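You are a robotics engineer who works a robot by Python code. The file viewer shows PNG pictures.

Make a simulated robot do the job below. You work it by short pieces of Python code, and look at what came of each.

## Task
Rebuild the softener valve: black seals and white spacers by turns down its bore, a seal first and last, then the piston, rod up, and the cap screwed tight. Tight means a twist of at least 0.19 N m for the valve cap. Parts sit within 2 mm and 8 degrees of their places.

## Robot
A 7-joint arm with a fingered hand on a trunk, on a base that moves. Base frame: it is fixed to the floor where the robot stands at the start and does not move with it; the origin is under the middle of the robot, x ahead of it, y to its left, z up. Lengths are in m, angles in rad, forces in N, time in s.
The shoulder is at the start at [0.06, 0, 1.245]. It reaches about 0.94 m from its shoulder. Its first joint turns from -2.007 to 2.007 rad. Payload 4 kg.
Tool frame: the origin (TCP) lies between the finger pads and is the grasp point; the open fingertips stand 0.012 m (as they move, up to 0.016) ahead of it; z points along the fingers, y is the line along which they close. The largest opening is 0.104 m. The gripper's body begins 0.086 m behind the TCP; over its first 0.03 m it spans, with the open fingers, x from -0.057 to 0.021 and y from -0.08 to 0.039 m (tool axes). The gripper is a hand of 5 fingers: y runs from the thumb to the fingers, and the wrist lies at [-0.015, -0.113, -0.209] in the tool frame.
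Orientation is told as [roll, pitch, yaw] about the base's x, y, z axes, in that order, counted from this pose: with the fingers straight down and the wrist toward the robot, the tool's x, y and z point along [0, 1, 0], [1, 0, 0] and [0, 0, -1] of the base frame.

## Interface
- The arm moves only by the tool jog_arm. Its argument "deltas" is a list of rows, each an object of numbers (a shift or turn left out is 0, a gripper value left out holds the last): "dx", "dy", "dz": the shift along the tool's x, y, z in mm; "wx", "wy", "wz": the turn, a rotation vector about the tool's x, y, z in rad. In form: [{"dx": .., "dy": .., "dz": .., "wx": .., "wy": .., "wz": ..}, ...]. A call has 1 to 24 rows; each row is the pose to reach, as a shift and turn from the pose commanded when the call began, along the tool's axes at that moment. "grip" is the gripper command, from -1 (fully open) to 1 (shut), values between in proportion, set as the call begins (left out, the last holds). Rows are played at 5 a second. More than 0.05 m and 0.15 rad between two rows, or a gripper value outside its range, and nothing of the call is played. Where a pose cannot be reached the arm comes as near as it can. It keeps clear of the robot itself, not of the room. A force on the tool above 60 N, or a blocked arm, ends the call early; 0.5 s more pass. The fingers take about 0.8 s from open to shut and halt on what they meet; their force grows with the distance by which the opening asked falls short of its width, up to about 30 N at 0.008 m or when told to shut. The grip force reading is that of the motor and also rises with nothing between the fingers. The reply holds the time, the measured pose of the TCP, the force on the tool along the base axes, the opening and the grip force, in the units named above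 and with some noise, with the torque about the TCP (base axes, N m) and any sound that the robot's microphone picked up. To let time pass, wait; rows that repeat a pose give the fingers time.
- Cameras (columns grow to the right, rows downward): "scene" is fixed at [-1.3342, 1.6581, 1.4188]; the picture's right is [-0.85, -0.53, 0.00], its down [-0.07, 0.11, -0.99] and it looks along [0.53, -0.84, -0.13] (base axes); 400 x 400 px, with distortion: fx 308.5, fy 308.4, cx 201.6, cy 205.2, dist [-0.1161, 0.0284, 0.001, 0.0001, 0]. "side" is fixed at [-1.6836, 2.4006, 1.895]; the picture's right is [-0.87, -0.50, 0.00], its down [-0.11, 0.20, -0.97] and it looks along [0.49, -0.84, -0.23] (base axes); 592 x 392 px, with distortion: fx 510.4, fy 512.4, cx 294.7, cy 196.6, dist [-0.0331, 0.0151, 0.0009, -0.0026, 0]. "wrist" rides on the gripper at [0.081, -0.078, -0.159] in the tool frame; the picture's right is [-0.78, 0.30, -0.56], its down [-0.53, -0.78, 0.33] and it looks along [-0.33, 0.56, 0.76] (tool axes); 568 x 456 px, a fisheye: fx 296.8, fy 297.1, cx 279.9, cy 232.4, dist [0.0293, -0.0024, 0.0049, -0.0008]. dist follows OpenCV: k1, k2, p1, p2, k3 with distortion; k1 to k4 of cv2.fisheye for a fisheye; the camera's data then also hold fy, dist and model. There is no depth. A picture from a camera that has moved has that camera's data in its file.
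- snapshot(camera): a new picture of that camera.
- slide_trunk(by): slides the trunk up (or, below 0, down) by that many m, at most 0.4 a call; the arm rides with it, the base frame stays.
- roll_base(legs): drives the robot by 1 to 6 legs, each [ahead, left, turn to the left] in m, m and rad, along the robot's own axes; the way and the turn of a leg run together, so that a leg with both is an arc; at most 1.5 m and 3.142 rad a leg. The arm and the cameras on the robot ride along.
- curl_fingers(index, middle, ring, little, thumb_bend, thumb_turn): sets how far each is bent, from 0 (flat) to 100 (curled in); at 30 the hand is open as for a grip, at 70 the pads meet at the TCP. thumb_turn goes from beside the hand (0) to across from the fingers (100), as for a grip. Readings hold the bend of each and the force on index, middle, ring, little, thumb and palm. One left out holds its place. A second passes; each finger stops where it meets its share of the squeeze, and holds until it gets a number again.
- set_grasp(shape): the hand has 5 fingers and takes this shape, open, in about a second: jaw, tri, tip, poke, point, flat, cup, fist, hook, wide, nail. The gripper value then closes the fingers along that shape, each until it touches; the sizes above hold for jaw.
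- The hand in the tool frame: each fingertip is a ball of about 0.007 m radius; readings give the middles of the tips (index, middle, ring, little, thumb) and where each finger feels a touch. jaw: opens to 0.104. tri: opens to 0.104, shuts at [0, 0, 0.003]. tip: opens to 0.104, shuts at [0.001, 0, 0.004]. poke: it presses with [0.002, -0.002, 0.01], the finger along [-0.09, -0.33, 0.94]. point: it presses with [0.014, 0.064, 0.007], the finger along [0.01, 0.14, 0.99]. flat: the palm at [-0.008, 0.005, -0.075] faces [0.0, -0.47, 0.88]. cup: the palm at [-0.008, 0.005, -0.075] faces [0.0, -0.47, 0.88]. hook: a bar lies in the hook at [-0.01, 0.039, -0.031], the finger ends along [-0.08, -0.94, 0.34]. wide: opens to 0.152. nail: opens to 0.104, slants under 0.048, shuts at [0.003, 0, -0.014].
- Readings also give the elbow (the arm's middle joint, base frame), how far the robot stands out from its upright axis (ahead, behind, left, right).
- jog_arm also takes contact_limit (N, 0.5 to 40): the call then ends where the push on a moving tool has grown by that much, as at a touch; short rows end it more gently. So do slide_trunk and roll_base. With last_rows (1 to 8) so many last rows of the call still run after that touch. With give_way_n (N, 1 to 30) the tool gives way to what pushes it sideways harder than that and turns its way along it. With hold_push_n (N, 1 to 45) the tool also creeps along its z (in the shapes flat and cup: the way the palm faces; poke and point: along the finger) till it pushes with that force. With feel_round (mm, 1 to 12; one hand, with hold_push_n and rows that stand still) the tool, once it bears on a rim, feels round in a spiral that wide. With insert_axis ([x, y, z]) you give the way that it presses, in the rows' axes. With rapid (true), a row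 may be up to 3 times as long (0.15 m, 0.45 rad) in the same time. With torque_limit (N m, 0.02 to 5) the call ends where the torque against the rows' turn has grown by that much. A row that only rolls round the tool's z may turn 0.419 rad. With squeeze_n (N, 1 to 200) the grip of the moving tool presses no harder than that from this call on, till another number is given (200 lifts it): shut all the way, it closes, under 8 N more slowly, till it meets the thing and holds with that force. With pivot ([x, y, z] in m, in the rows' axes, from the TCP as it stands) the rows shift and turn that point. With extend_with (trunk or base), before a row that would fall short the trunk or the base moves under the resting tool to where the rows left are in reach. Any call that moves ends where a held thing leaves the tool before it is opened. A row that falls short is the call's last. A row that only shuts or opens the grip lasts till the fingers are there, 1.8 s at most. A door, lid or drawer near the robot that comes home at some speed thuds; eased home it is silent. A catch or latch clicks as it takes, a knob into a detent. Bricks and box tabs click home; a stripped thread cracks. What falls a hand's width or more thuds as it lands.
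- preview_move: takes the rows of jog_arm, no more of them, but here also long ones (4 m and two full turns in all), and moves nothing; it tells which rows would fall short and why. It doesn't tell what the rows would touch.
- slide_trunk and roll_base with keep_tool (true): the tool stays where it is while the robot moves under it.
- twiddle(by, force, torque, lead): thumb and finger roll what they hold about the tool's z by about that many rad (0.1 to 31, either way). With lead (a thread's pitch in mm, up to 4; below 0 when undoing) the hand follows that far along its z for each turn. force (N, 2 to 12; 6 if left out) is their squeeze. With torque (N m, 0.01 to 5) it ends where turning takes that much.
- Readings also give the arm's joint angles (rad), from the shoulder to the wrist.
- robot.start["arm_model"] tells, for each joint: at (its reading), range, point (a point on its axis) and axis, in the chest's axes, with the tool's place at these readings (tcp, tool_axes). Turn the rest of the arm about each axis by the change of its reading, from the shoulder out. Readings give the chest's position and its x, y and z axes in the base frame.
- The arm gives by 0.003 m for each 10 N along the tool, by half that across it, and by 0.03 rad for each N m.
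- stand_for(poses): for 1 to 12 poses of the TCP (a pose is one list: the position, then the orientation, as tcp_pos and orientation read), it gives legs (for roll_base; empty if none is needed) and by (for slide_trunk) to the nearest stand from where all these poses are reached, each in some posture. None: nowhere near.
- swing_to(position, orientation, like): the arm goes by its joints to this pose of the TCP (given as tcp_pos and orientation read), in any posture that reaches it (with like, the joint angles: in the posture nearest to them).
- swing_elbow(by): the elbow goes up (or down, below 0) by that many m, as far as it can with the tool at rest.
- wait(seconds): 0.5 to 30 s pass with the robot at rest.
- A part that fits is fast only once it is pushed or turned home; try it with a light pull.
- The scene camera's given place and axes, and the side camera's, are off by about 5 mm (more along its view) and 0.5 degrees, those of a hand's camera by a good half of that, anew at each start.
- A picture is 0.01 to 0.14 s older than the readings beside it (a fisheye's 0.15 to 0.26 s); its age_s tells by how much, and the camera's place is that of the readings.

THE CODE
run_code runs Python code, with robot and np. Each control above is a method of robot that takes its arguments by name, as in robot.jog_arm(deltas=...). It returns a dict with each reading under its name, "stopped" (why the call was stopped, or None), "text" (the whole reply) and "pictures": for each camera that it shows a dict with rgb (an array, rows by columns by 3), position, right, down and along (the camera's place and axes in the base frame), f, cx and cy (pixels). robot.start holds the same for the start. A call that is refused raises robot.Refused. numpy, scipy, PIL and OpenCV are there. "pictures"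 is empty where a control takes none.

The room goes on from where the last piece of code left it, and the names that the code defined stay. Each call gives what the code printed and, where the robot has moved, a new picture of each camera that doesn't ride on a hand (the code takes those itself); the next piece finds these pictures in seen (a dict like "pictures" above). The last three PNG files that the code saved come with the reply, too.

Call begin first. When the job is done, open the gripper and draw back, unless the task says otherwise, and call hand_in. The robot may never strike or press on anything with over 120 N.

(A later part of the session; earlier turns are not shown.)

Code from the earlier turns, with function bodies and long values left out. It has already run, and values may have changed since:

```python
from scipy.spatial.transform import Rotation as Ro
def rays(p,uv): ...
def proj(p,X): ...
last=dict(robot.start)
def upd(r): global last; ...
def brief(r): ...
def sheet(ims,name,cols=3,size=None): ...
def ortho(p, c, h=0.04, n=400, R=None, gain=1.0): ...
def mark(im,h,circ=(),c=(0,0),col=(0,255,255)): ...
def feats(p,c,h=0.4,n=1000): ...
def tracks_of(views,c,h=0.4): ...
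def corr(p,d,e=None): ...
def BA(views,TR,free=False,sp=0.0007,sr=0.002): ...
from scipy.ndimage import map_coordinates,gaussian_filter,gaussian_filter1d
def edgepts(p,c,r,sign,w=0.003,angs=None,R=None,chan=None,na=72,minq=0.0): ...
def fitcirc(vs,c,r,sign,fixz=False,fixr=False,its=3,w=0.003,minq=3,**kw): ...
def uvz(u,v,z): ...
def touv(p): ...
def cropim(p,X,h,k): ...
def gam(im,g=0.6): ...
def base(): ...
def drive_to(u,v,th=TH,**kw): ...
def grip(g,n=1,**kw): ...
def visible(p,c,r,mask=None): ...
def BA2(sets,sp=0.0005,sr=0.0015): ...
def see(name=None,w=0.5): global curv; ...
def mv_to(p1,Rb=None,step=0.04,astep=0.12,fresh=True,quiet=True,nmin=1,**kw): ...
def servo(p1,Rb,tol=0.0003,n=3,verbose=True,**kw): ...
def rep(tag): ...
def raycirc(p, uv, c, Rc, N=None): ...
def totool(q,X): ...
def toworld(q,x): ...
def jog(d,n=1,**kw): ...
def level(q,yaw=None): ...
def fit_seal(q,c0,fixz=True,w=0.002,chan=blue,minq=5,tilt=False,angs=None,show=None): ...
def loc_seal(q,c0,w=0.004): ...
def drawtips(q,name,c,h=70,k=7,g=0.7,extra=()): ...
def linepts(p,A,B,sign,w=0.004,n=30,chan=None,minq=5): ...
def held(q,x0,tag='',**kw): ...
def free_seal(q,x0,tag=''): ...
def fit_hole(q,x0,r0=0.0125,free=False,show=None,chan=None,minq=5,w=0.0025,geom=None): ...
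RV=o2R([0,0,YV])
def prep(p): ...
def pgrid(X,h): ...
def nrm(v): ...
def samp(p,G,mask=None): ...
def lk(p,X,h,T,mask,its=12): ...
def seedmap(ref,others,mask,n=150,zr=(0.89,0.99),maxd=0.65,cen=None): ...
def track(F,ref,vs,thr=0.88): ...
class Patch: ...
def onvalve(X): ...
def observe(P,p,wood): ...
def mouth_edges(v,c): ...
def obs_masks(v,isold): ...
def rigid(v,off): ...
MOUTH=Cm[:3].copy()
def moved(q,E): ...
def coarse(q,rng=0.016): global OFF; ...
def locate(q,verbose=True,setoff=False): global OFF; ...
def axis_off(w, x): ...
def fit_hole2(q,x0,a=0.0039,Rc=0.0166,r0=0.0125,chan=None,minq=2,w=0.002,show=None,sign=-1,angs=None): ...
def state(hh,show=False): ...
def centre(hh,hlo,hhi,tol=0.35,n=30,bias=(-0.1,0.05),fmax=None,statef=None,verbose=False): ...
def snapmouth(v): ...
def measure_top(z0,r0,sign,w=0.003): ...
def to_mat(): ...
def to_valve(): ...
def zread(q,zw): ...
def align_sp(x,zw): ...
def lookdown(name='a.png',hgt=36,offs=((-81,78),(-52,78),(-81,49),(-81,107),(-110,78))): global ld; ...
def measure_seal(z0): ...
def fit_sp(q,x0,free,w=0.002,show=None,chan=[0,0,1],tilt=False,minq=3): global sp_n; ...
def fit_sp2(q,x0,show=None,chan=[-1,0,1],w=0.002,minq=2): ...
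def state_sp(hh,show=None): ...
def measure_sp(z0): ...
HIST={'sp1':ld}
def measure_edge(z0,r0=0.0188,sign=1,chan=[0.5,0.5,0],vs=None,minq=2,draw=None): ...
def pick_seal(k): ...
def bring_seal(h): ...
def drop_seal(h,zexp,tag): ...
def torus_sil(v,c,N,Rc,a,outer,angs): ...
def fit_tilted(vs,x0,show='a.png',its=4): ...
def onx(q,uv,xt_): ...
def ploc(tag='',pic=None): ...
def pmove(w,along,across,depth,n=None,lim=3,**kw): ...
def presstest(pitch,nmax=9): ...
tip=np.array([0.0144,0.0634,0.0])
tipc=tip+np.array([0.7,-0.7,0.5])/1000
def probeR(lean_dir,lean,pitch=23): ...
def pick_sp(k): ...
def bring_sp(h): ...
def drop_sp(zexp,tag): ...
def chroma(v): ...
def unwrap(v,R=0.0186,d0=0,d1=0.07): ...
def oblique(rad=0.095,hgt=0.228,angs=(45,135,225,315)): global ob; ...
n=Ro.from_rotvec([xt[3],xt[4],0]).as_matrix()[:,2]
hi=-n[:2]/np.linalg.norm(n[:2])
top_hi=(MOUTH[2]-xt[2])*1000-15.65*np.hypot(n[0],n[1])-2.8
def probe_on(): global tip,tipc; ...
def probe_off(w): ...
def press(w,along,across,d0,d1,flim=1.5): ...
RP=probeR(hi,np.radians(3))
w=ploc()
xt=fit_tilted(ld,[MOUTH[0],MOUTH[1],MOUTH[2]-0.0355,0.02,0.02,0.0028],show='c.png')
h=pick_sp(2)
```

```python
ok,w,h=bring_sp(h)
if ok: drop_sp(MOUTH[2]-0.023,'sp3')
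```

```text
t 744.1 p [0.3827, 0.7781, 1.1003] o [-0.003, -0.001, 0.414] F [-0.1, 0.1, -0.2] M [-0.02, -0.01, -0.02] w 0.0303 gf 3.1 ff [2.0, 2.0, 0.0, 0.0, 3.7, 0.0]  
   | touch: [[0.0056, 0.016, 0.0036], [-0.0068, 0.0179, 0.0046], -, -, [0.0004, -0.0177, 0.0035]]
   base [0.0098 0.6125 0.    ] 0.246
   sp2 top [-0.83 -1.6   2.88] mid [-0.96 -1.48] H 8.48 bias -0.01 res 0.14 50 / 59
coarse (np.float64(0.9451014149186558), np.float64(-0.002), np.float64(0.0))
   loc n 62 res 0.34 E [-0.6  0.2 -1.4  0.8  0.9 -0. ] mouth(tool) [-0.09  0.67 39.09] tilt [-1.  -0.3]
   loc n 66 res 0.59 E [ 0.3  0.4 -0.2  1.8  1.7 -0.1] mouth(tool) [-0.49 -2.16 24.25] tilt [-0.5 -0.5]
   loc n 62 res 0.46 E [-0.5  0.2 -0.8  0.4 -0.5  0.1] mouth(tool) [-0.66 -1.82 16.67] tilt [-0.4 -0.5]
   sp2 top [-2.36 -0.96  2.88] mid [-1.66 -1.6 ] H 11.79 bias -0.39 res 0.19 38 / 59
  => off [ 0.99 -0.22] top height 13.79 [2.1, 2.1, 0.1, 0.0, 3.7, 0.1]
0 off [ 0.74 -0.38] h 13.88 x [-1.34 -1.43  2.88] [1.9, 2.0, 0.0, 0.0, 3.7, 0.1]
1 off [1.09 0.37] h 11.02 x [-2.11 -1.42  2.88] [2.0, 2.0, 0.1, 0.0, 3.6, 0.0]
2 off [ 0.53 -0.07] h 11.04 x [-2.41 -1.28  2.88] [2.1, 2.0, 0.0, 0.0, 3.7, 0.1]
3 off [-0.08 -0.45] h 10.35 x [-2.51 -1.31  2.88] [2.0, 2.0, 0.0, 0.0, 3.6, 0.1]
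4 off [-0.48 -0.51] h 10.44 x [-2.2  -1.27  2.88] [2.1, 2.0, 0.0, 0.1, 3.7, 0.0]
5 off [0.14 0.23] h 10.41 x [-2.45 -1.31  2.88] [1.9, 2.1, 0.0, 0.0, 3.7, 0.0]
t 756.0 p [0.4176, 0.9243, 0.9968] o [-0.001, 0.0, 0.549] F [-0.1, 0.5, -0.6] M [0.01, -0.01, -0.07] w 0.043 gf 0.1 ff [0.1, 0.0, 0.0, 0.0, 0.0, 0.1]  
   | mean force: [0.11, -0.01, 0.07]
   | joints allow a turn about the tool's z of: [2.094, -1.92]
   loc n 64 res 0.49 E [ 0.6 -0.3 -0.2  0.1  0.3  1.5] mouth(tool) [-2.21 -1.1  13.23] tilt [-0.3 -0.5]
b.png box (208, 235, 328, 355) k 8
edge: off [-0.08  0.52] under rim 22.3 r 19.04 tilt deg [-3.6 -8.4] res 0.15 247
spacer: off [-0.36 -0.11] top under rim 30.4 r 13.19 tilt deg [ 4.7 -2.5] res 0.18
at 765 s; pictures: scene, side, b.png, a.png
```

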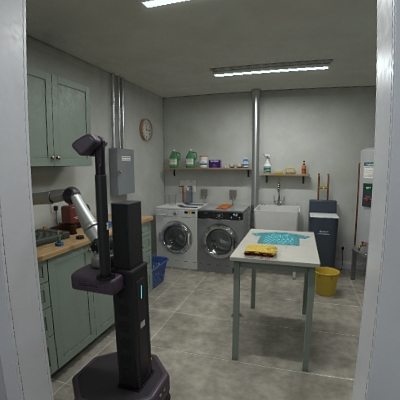

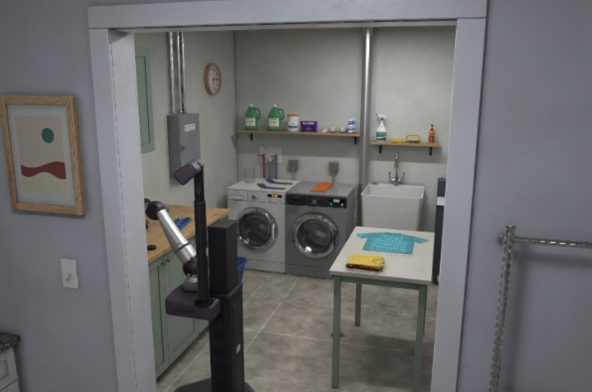

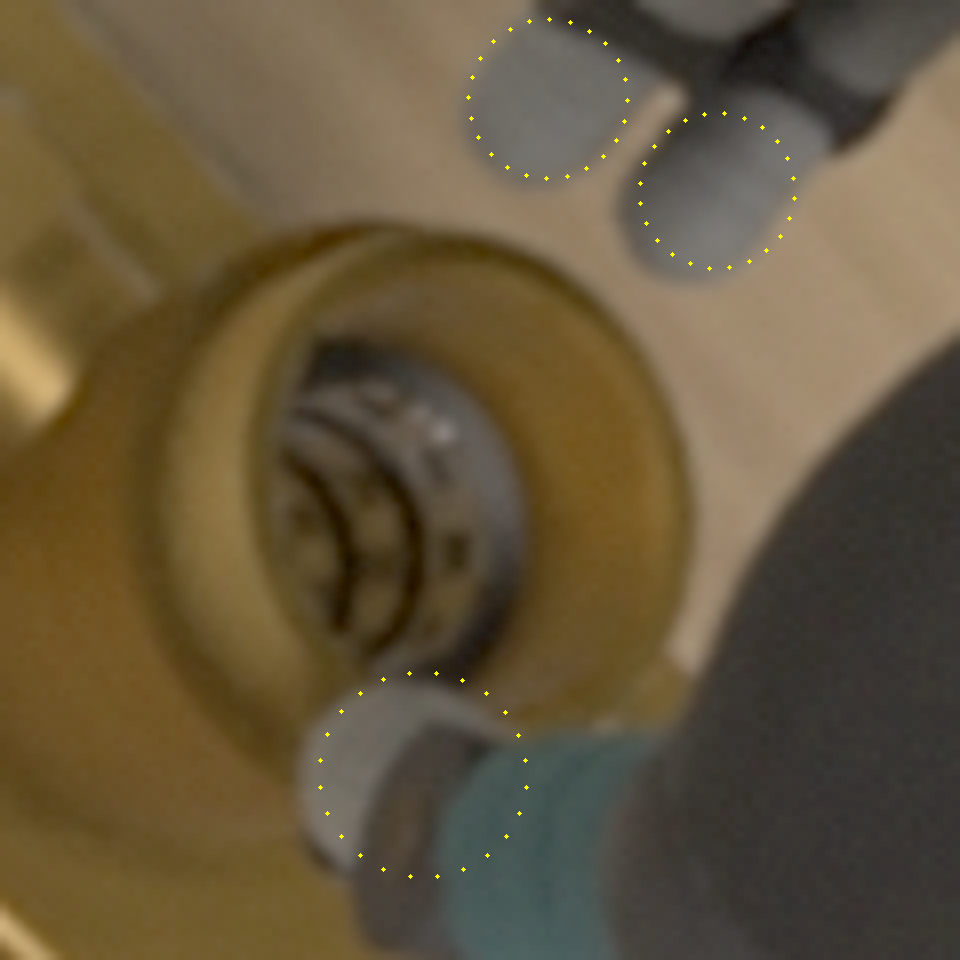

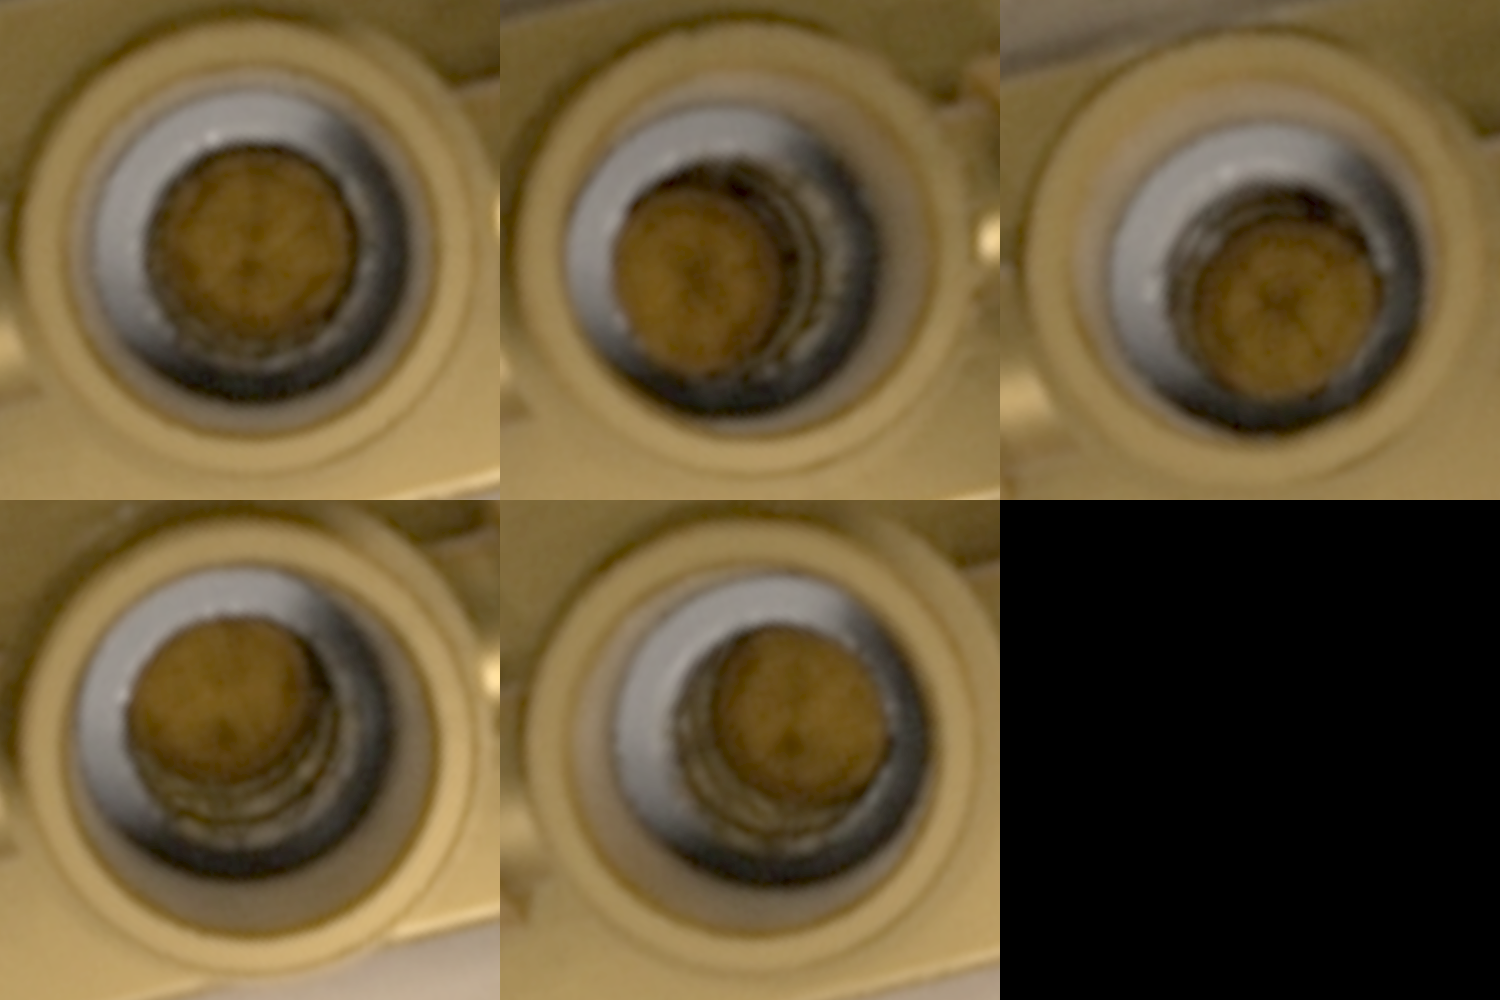

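```python
to_mat()
h=pick_seal(3)
```

```text
t 772.0 p [0.6553, -0.1184, 1.1029] o [0.003, 0.002, 0.464] F [0.1, 0.2, 0.0] M [0.0, 0.0, 0.0] w 0.0429 gf 0.1 ff [0.0, 0.0, 0.0, 0.0, 0.0, 0.0]  
   base [ 0.0378 -0.3891  0.    ] 0.289
   peg(tool) [ 3.12 -1.32 43.31] seal [ 3.11 -0.98 44.91] free [ 2.63 -0.57 46.03] worldz 0.9191 res 0.05 0.09 72 63
   peg(tool) [-1.84 -2.23 21.76] seal [-1.84 -1.83 23.36] free [-2.06 -1.66 23.79] worldz 0.9192 res 0.06 0.09 72 69
   peg(tool) [-1.1  -0.5   7.09] seal [-1.2  -0.1   8.69] free [-1.59  0.24  9.48] worldz 0.9189 res 0.07 0.1 72 64
   peg(tool) [-0.01 -1.2   5.23] seal [-0.14 -0.79  6.83] free [-0.52 -0.5   7.57] worldz 0.9202 res 0.07 0.11 72 72
   peg(tool) [ 0.15 -1.32  3.19] seal [ 0.03 -0.85  4.79] free [-0.46 -0.42  5.79] worldz 0.9202 res 0.07 0.13 72 67
  reading-minus-size [-0.21  0.16  0.43] pre [-0.21 -0.63  5.29]
gripped ring(tool) [-0.96 -2.15  5.3 ] free [-1.36 -1.74  6.23] tilt [0.3 0.4] res 0.14 51 w 0.0291 ff [1.9, 1.3, 0.1, 0.1, 3.2, 0.0]
a.png box (222, 243, 322, 343) k 8
lifted ring(tool) [-0.95 -2.12  5.3 ] free [-1.04 -2.19  5.42] tilt [2.3 0.4] res 0.22 45 w 0.0292 ff [1.9, 1.4, 0.0, 0.0, 3.2, 0.0]
at 787 s; pictures: scene, side, a.png
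```

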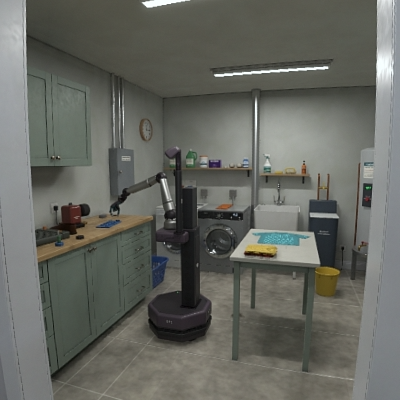

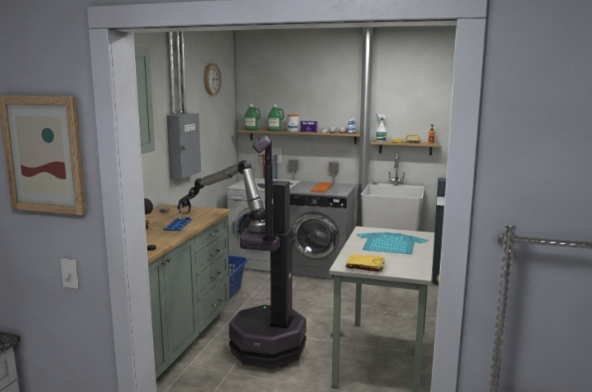

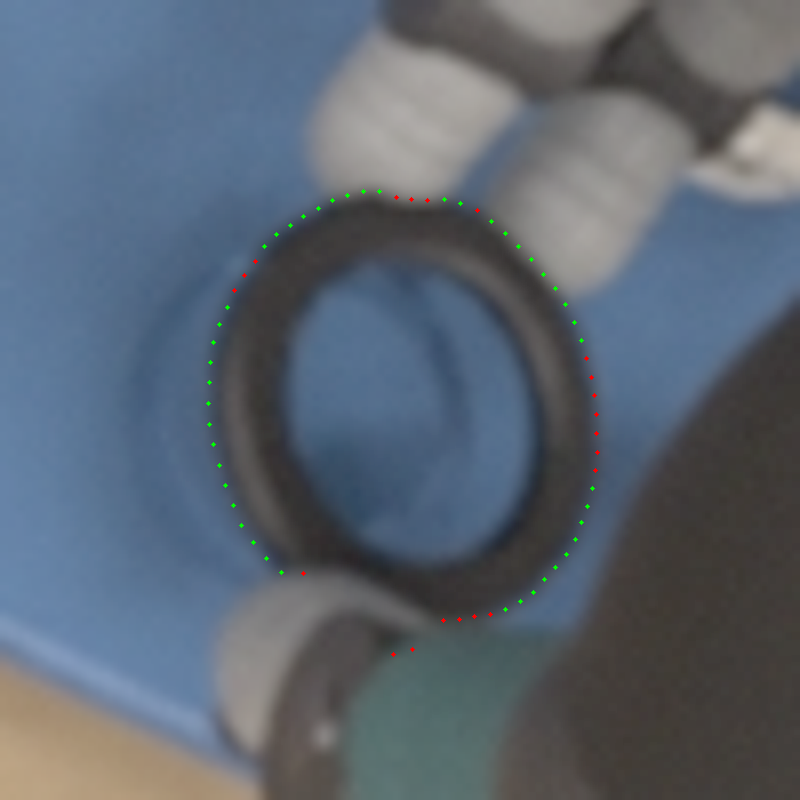

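```python
def chimg(q):
    g=gaussian_filter(q['rgb'].astype(float),(0.7,0.7,0));return np.log((g[...,0]+8)/(g[...,2]+8))
def lk2(A,B,box):
    x0,y0,x1,y1=box;Y,X=np.mgrid[y0:y1,x0:x1].astype(float);T=A[y0:y1,x0:x1];T=(T-T.mean())/T.std();gy,gx=np.gradient(T);J=np.c_[gx.ravel(),gy.ravel()];J=J-J.mean(0);s=np.zeros(2)
    for i in range(15):
        v=map_coordinates(B,[Y+s[1],X+s[0]],order=1);v=(v-v.mean())/v.std();s-=np.linalg.lstsq(J,(v-T).ravel(),rcond=None)[0]
    return s
def state_tr(hh):
    q=see();w=locate(q);A,B=chimg(qw),chimg(q)
    s1=lk2(A,B,(262,243,286,261));s2=lk2(A,B,(282,255,303,279));s=(s1+s2)/2
    uv=proj(qw,toworld(qw,hw))[0]+s;o=totool(w,w['position']);dr=w['tR'].T@rays(w,uv)[0];x=o+dr*(hw[2]-o[2])/dr[2]
    d,hg=axis_off(w,x);print('   shift px',s1.round(2),s2.round(2),'x',(x*1000).round(2),' => off',d[:2].round(2),'h',round(hg,2),last['finger forces']);return w,x,d,hg
def bring2(h,seal):
    global qw,hw
    to_valve();qw=see(w=1.5)
    if seal:
        hw,g=fit_hole(qw,h,geom=None);assert abs(g[0]-g[1]-0.01275)<0.0003,g
    else:
        x,hw=fit_sp2(qw,h);assert np.linalg.norm(hw-h)<0.002
    mv_to(MOUTH+[0,0,0.042],RV);q=see();coarse(q,0.006);w=locate(q,setoff=True)
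    lo=12.55-h[2]*1000
    d,hg=axis_off(w,hw);jog(np.r_[d+[0,0,hg-lo-9],level(w)],n=2);w,h,d,hg=state_tr(hw)
    r=jog(d*0.85+[0,0,hg-lo-3.5],n=2,contact_limit=2)
    w,h,d,hg=state_tr(h);fmax=[a+0.5 for a in last['finger forces']]
    ok,w,h,d,hg=centre(h,lo,lo+1.2,fmax=fmax,statef=state_tr,verbose=True,bias=(0,0))
    return ok,w,h
ok,w,h=bring2(h,True)
print(fit_hole2(w,h,chan=[1,0,0],show='a.png'))
```

```text
t 793.4 p [0.3615, 0.8291, 1.101] o [0.002, 0.002, 0.383] F [0.0, 0.3, 0.4] M [-0.02, -0.03, 0.02] w 0.0297 gf 3.0 ff [2.0, 1.4, 0.0, 0.0, 3.1, 0.0]  
   | touch: [[0.006, 0.0156, 0.0039], [-0.0071, 0.0155, 0.0046], -, -, [-0.0001, -0.0199, 0.0025]]
   base [0.0092 0.6684 0.    ] 0.254
   hole [-1.3  -2.04  5.3 ] Rc,a 15.87 3.08 res 0.09 72
coarse (np.float64(0.9741451123176049), np.float64(0.0), np.float64(0.0))
   loc n 63 res 0.33 E [ 0.  -0.9  0.3  0.8  0.3  1.1] mouth(tool) [ 2.31  0.8  40.02] tilt [ 3.1 -0.6]
   loc n 64 res 0.42 E [-0.1 -0.2 -1.4  2.1  2.2  1.1] mouth(tool) [-3.42 -3.53 21.97] tilt [3.6 0.3]
   shift px [-0.07 -0.03] [ 0.54 -0.6 ] x [-1.39 -1.76  5.3 ]  => off [-1.97 -1.78] h 16.69 [2.0, 1.5, 0.0, 0.0, 3.1, 0.1]
   loc n 63 res 0.41 E [-1.  -0.9  0.3  1.1  1.  -0.7] mouth(tool) [-1.74 -2.4  16.21] tilt [ 3.6 -0.5]
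   shift px [-0.15 -0.04] [0.27 0.31] x [-1.37 -2.1   5.3 ]  => off [-0.33 -0.28] h 10.92 [1.9, 1.4, 0.0, 0.0, 3.1, 0.0]
0 off [-0.5 -0.2] h 10.96 x [-1.38 -2.11  5.3 ] [2.0, 1.3, 0.0, 0.1, 3.2, 0.1]
1 off [0.4  0.54] h 8.2 x [-1.51 -2.07  5.3 ] [2.0, 1.4, 0.0, 0.1, 3.1, 0.1]
2 off [-0.44  0.05] h 8.69 x [-1.48 -2.09  5.3 ] [2.0, 1.3, 0.1, 0.0, 3.1, 0.0]
3 off [-0.49  0.07] h 8.7 x [-1.51 -2.07  5.3 ] [2.0, 1.4, 0.0, 0.0, 3.2, 0.0]
4 off [ 0.32 -0.15] h 7.69 x [-1.5  -2.06  5.3 ] [2.0, 1.4, 0.0, 0.0, 3.2, 0.0]
a.png box (223, 244, 323, 344) k 8
(array([-0.0014, -0.0021,  0.0053]), np.float64(0.016634127074551055), np.float64(0.13600456514414536), 62)
at 804 s; pictures: scene, side, a.png
```

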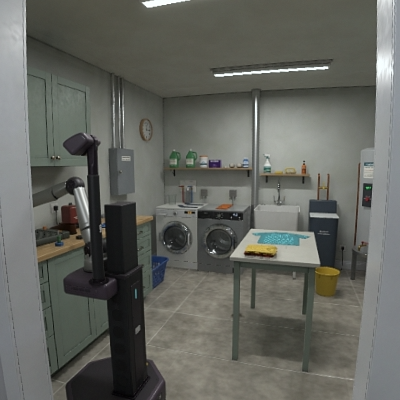

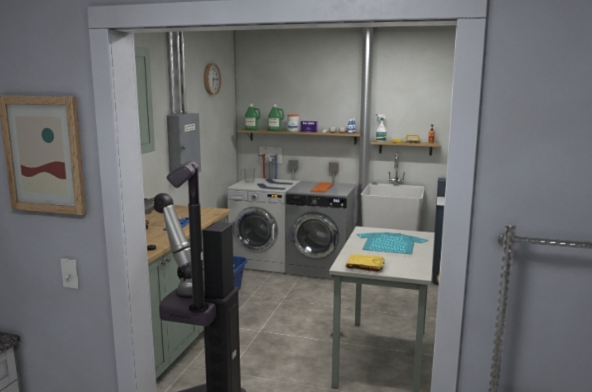

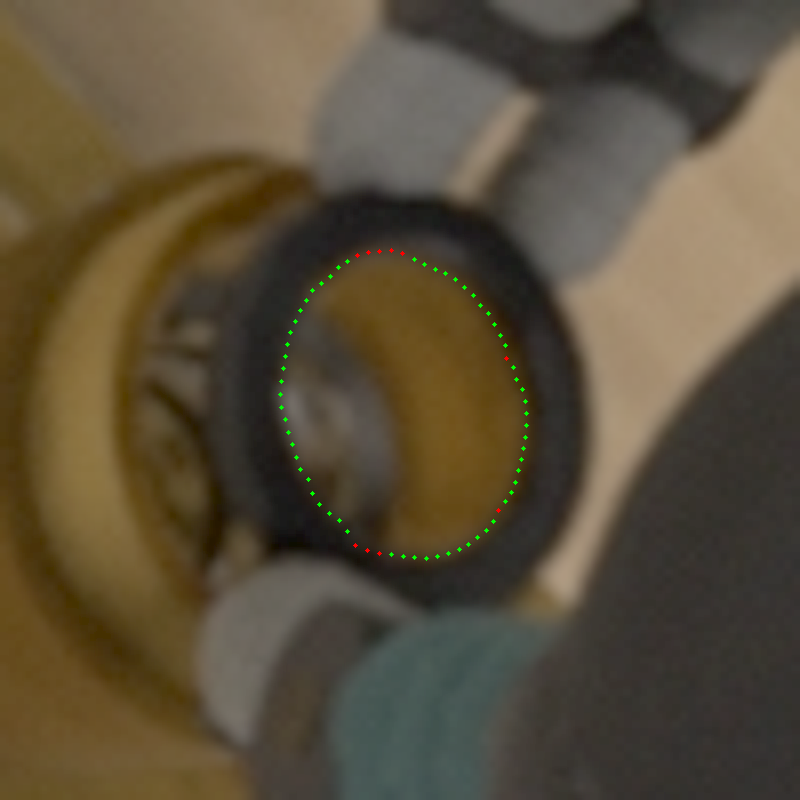

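```python
r=grip(0.2,1);brief(r);q=see();drawtips(locate(q),'b.png',MOUTH,h=60,k=8,g=0.6)
lookdown();HIST['s4']=ld;measure_edge(MOUTH[2]-0.019)
xt=fit_tilted(ld,[MOUTH[0],MOUTH[1],MOUTH[2]-0.017,0.15,0.1,0.0028],show='c.png')
```

```text
t 805.4 p [0.4193, 0.9244, 0.9969] o [0.002, 0.001, 0.546] F [-0.3, -0.1, -0.1] M [-0.01, -0.01, -0.02] w 0.0395 gf 0.1 ff [0.0, 0.1, 0.0, 0.0, 0.0, 0.0]  
   | mean force: [0.11, 0.1, -0.08]
   | joints allow a turn about the tool's z of: [2.269, -1.92]
   loc n 61 res 0.53 E [ 0.7 -0.6  0.5  2.2  0.3 -0.2] mouth(tool) [-1.32 -2.21 13.07] tilt [3.4 0.2]
b.png box (207, 236, 327, 356) k 8
edge: off [-0.05  0.36] under rim 21.2 r 18.72 tilt deg [3.5 2. ] res 0.08 249
off [-0.2   0.26] under rim 20.1 tilt 2.5 high dir [0.27 0.96] a 2.97 res 0.15
at 815 s; pictures: scene, side, b.png, a.png, c.png
```

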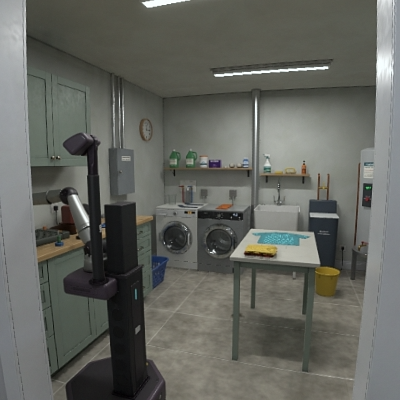

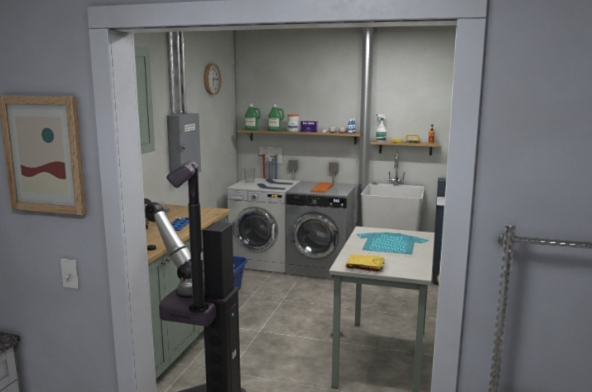

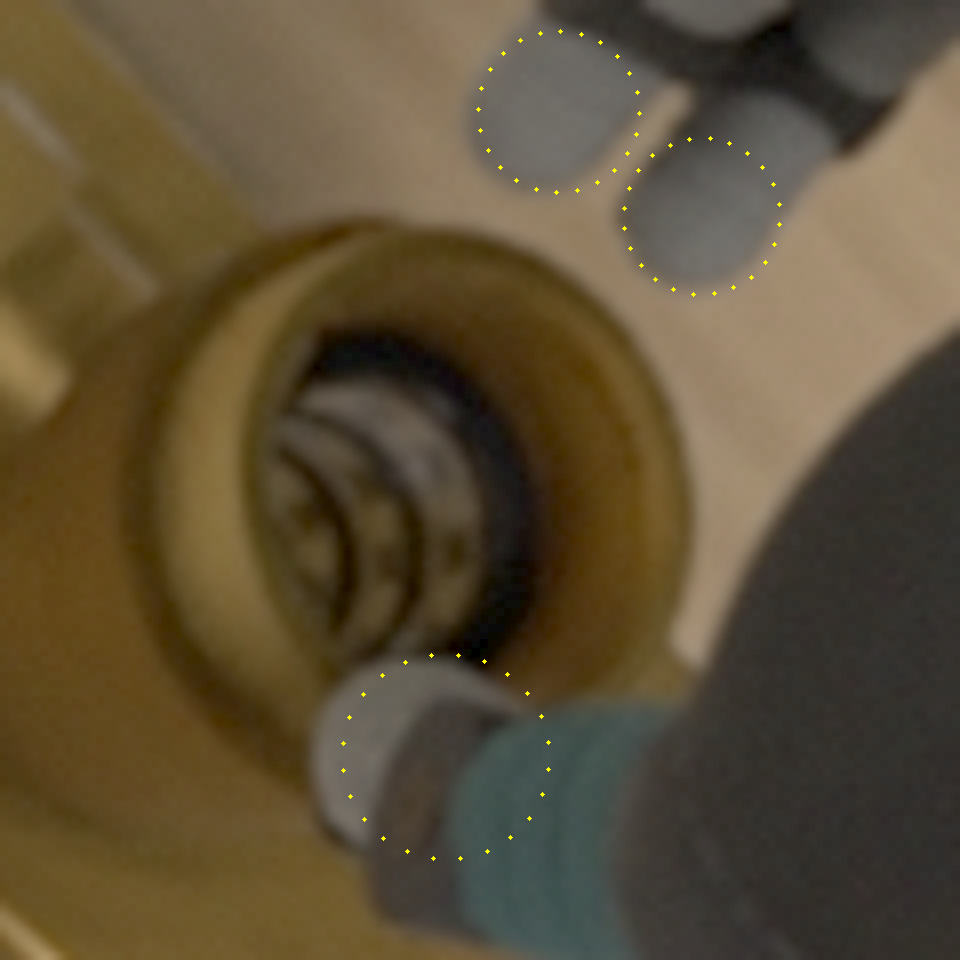

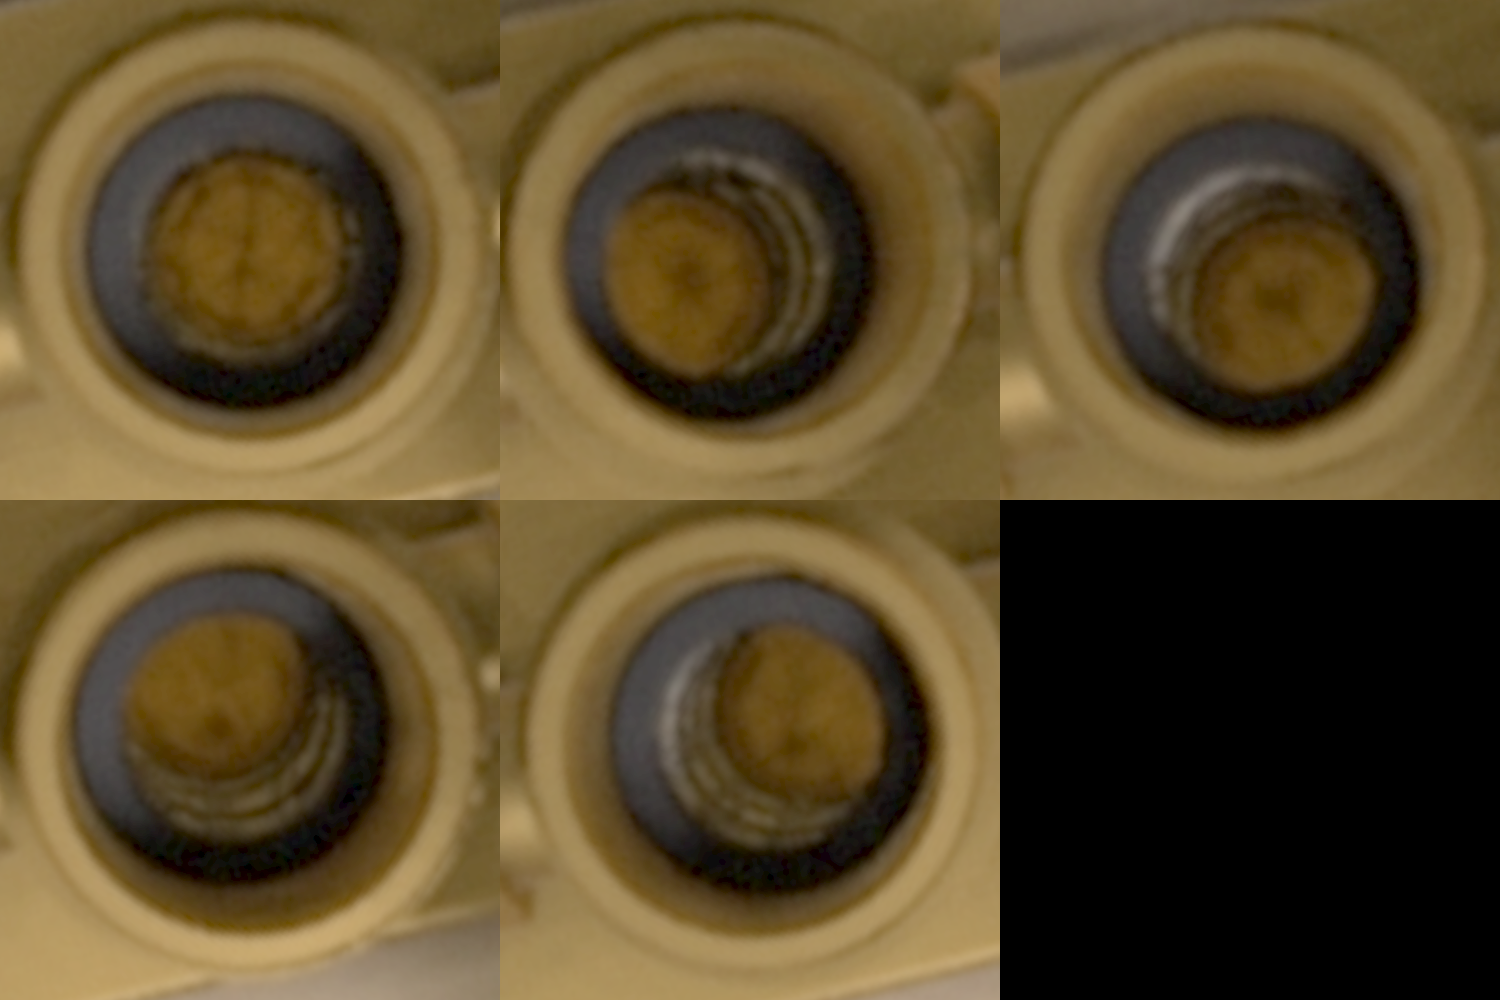

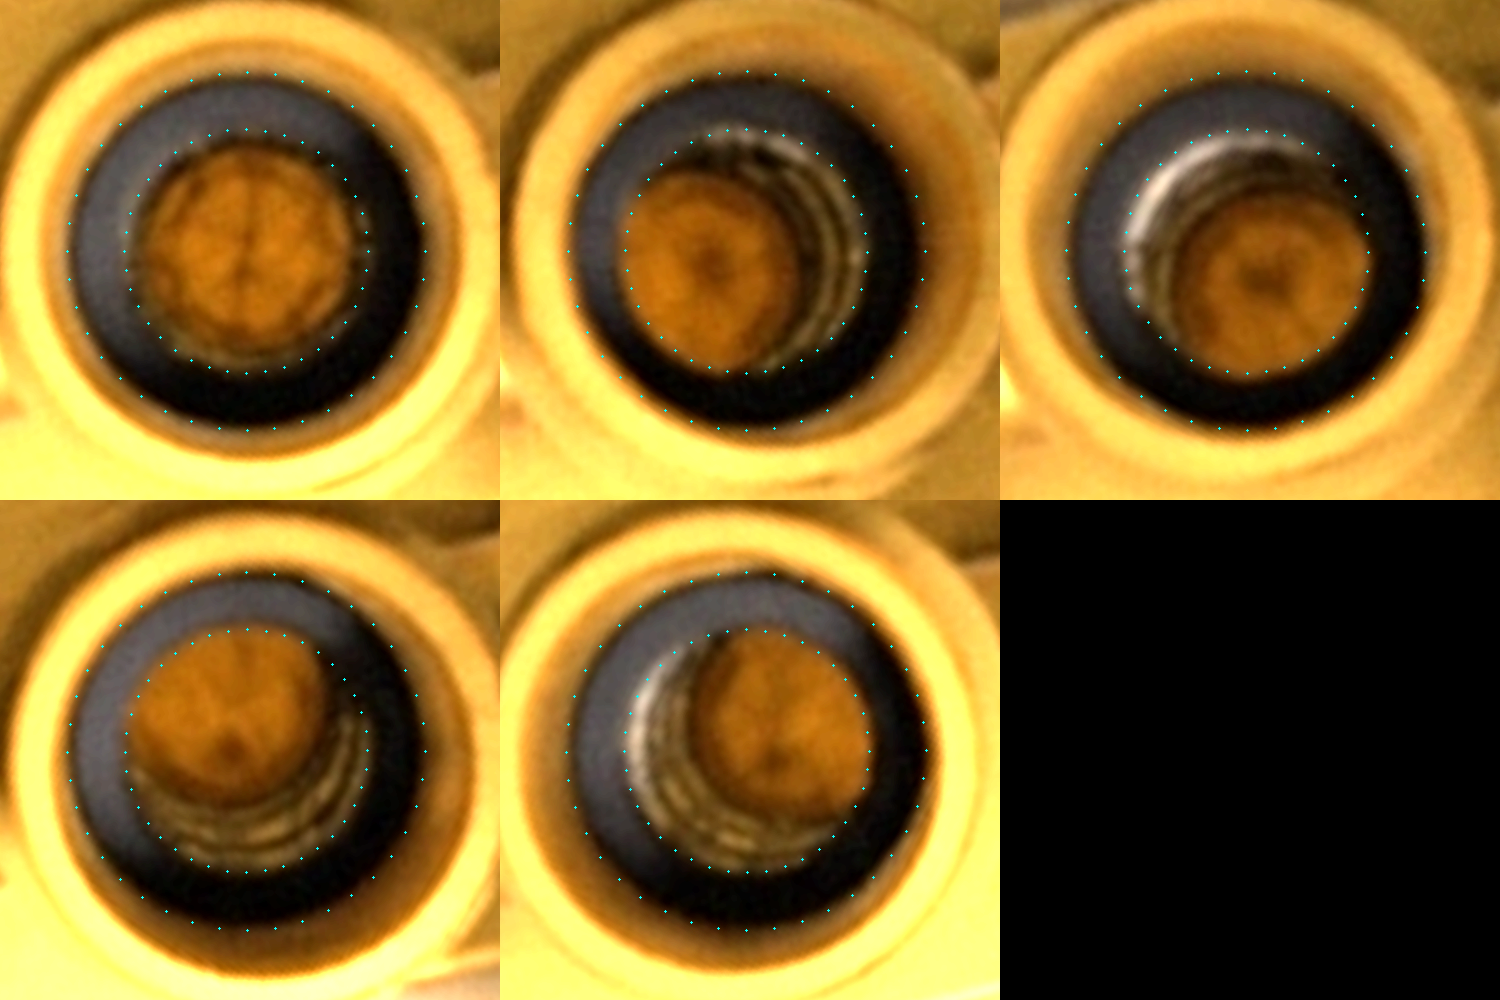

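```python
to_mat()
h=pick_sp(3)
```

```text
t 821.5 p [0.6444, -0.1969, 1.1014] o [0.001, 0.008, 0.393] F [0.2, -0.8, 0.0] M [0.02, 0.0, -0.01] w 0.0395 gf 0.1 ff [0.0, 0.0, 0.0, 0.0, 0.0, 0.1]  
   base [ 0.0078 -0.3667  0.    ] 0.224
   sp [ 0.18  0.47 16.88] worldz 0.9266 bias -0.22 tilt [0. 0.] res 0.06 74 / 77
   sp [ 1.09 -0.92  4.79] worldz 0.9277 bias -0.21 tilt [0. 0.] res 0.06 75 / 77
   sp [-0.56 -0.72  1.78] worldz 0.9278 bias -0.18 tilt [0. 0.] res 0.04 75 / 77
  reading-minus-size mm [2.01]
pre [-0.0008 -0.0005  0.0022]
   sp [-0.72 -0.81  2.18] worldz 0.9275 bias -0.16 tilt [-3.7  0.7] res 0.09 71 / 77
a.png box (226, 241, 326, 341) k 8
   sp [-0.83 -0.79  2.18] worldz 0.9388 bias -0.25 tilt [-3.8  0.3] res 0.09 59 / 71
   sp [-0.29 -1.35  1.06] worldz 0.9399 bias -0.22 tilt [-4.1  1.1] res 0.08 57 / 71
[2.1, 2.0, 0.1, 0.0, 4.4, 0.1]
at 833 s; pictures: scene, side, a.png
```

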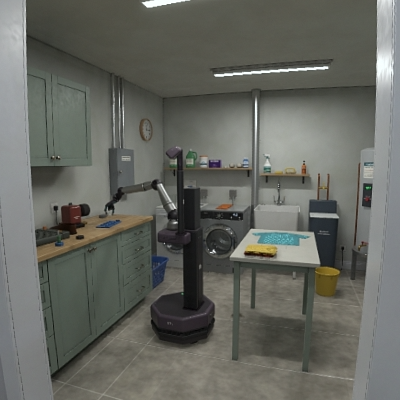

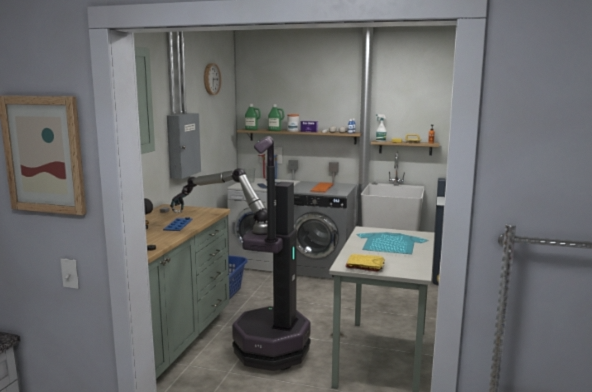

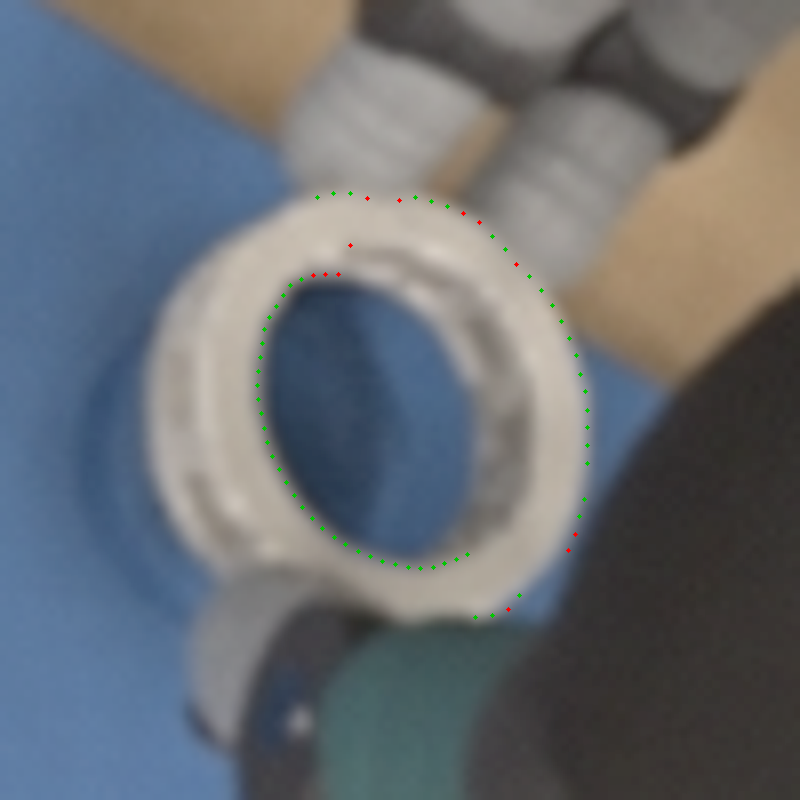

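```python
ok,w,h=bring2(h,False)
fit_sp(w,h,False,tilt=True,show='a.png')
```

```text
t 840.9 p [0.3804, 0.8112, 1.1011] o [0.002, -0.002, 0.467] F [0.3, 0.3, -0.1] M [-0.01, -0.01, 0.01] w 0.0277 gf 3.1 ff [2.3, 2.4, 0.0, 0.0, 4.4, 0.0]  
   | touch: [[0.0061, 0.0166, 0.0041], [-0.0063, 0.018, 0.0047], -, -, [0.0002, -0.0176, 0.0027]]
   base [-0.0077  0.6151  0.    ] 0.278
   sp2 top [-0.62 -1.1   2.18] mid [-0.59 -1.17] H 9.2 bias -0.08 res 0.06 59 / 59
coarse (np.float64(0.9599749202955787), np.float64(0.0), np.float64(0.002))
   loc n 62 res 0.34 E [ 0.  -0.   0.3  2.3  0.9  1.9] mouth(tool) [-0.71 -1.84 40.98] tilt [ 3. -1.]
   loc n 65 res 0.47 E [-0.3 -1.2 -1.   0.1  0.3  1.1] mouth(tool) [ 0.6  -0.81 21.28] tilt [-2.5  0.9]
   shift px [-0.56 -0.22] [ 0.18 -0.2 ] x [-0.4  -1.11  2.18]  => off [0.96 0.28] h 19.1 [1.9, 2.5, 0.0, 0.1, 4.3, 0.1]
   loc n 63 res 0.61 E [ 0.6 -0.1 -0.1  0.7 -1.   1.1] mouth(tool) [-1.41 -0.03 16.55] tilt [-3.2  1.6]
   shift px [-0.36 -0.66] [ 0.38 -0.04] x [-0.51 -0.94  2.18]  => off [-0.95  0.88] h 14.36 [2.0, 2.3, 0.0, 0.0, 4.2, 0.1]
0 off [-0.97  0.86] h 14.36 x [-0.47 -0.93  2.18] [1.8, 2.6, 0.0, 0.1, 4.3, 0.1]
1 off [0.89 0.71] h 11.23 x [-0.56 -0.96  2.18] [1.8, 2.4, 0.1, 0.1, 4.3, 0.0]
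2 off [0.31 0.38] h 11.3 x [-0.6  -0.93  2.18] [1.8, 2.5, 0.1, 0.0, 4.3, 0.1]
3 off [-0.31  0.01] h 10.44 x [-0.6  -0.84  2.18] [1.9, 2.5, 0.0, 0.0, 4.3, 0.0]
a.png box (226, 241, 326, 341) k 8
   sp [-1.01 -1.12  2.18] worldz 0.9944 bias -0.23 tilt [-0.6  2.3] res 0.15 57 / 74
at 851 s; pictures: scene, side, a.png
```

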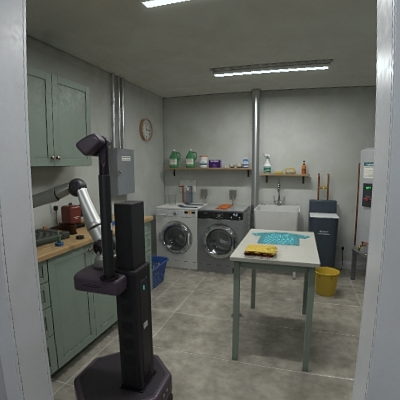

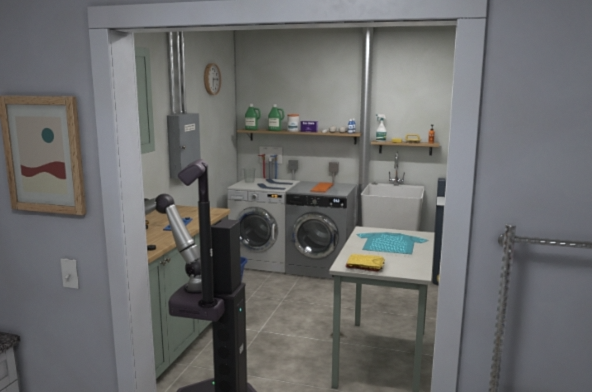

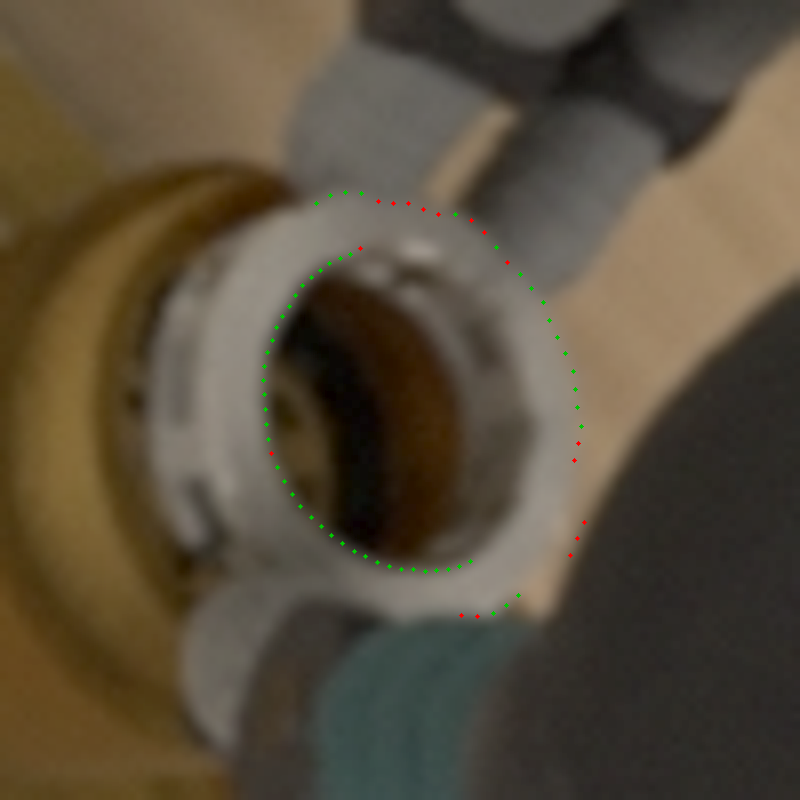

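```python
drop_sp(MOUTH[2]-0.0075,'sp4')
```

```text
t 852.3 p [0.4179, 0.9218, 0.9989] o [-0.004, 0.001, 0.551] F [-0.5, -0.1, 0.2] M [0.01, -0.01, 0.01] w 0.0441 gf 0.1 ff [0.1, 0.1, 0.1, 0.0, 0.0, 0.0]  
   | mean force: [-0.13, 0.1, 0.13]
   | joints allow a turn about the tool's z of: [1.92, -1.92]
   loc n 62 res 0.46 E [ 0.2 -0.7  0.5  0.8  0.9 -0.4] mouth(tool) [-0.9  -0.81 12.63] tilt [-3.1  0.9]
b.png box (207, 233, 327, 353) k 8
Traceback (most recent call last):
  File "code87", line 2, in <module>
    drop_sp(MOUTH[2]-0.0075,'sp4')
    ~~~~~~~^^^^^^^^^^^^^^^^^^^^^^^
  File "code73", line 12, in drop_sp
    lookdown();HIST[tag]=ld;measure_edge(zexp);measure_sp(zexp)
                            ~~~~~~~~~~~~^^^^^^
  File "code56", line 16, in measure_edge
    s=least_squares(f,x,loss='soft_l1',x_scale=[.001]*4+[.05,.05]);x=s.x
  File "code56", line 15, in f
    return np.concatenate(o)
           ~~~~~~~~~~~~~~^^^
ValueError: need at least one array to concatenate
at 862 s; pictures: scene, side, b.png, a.png
```

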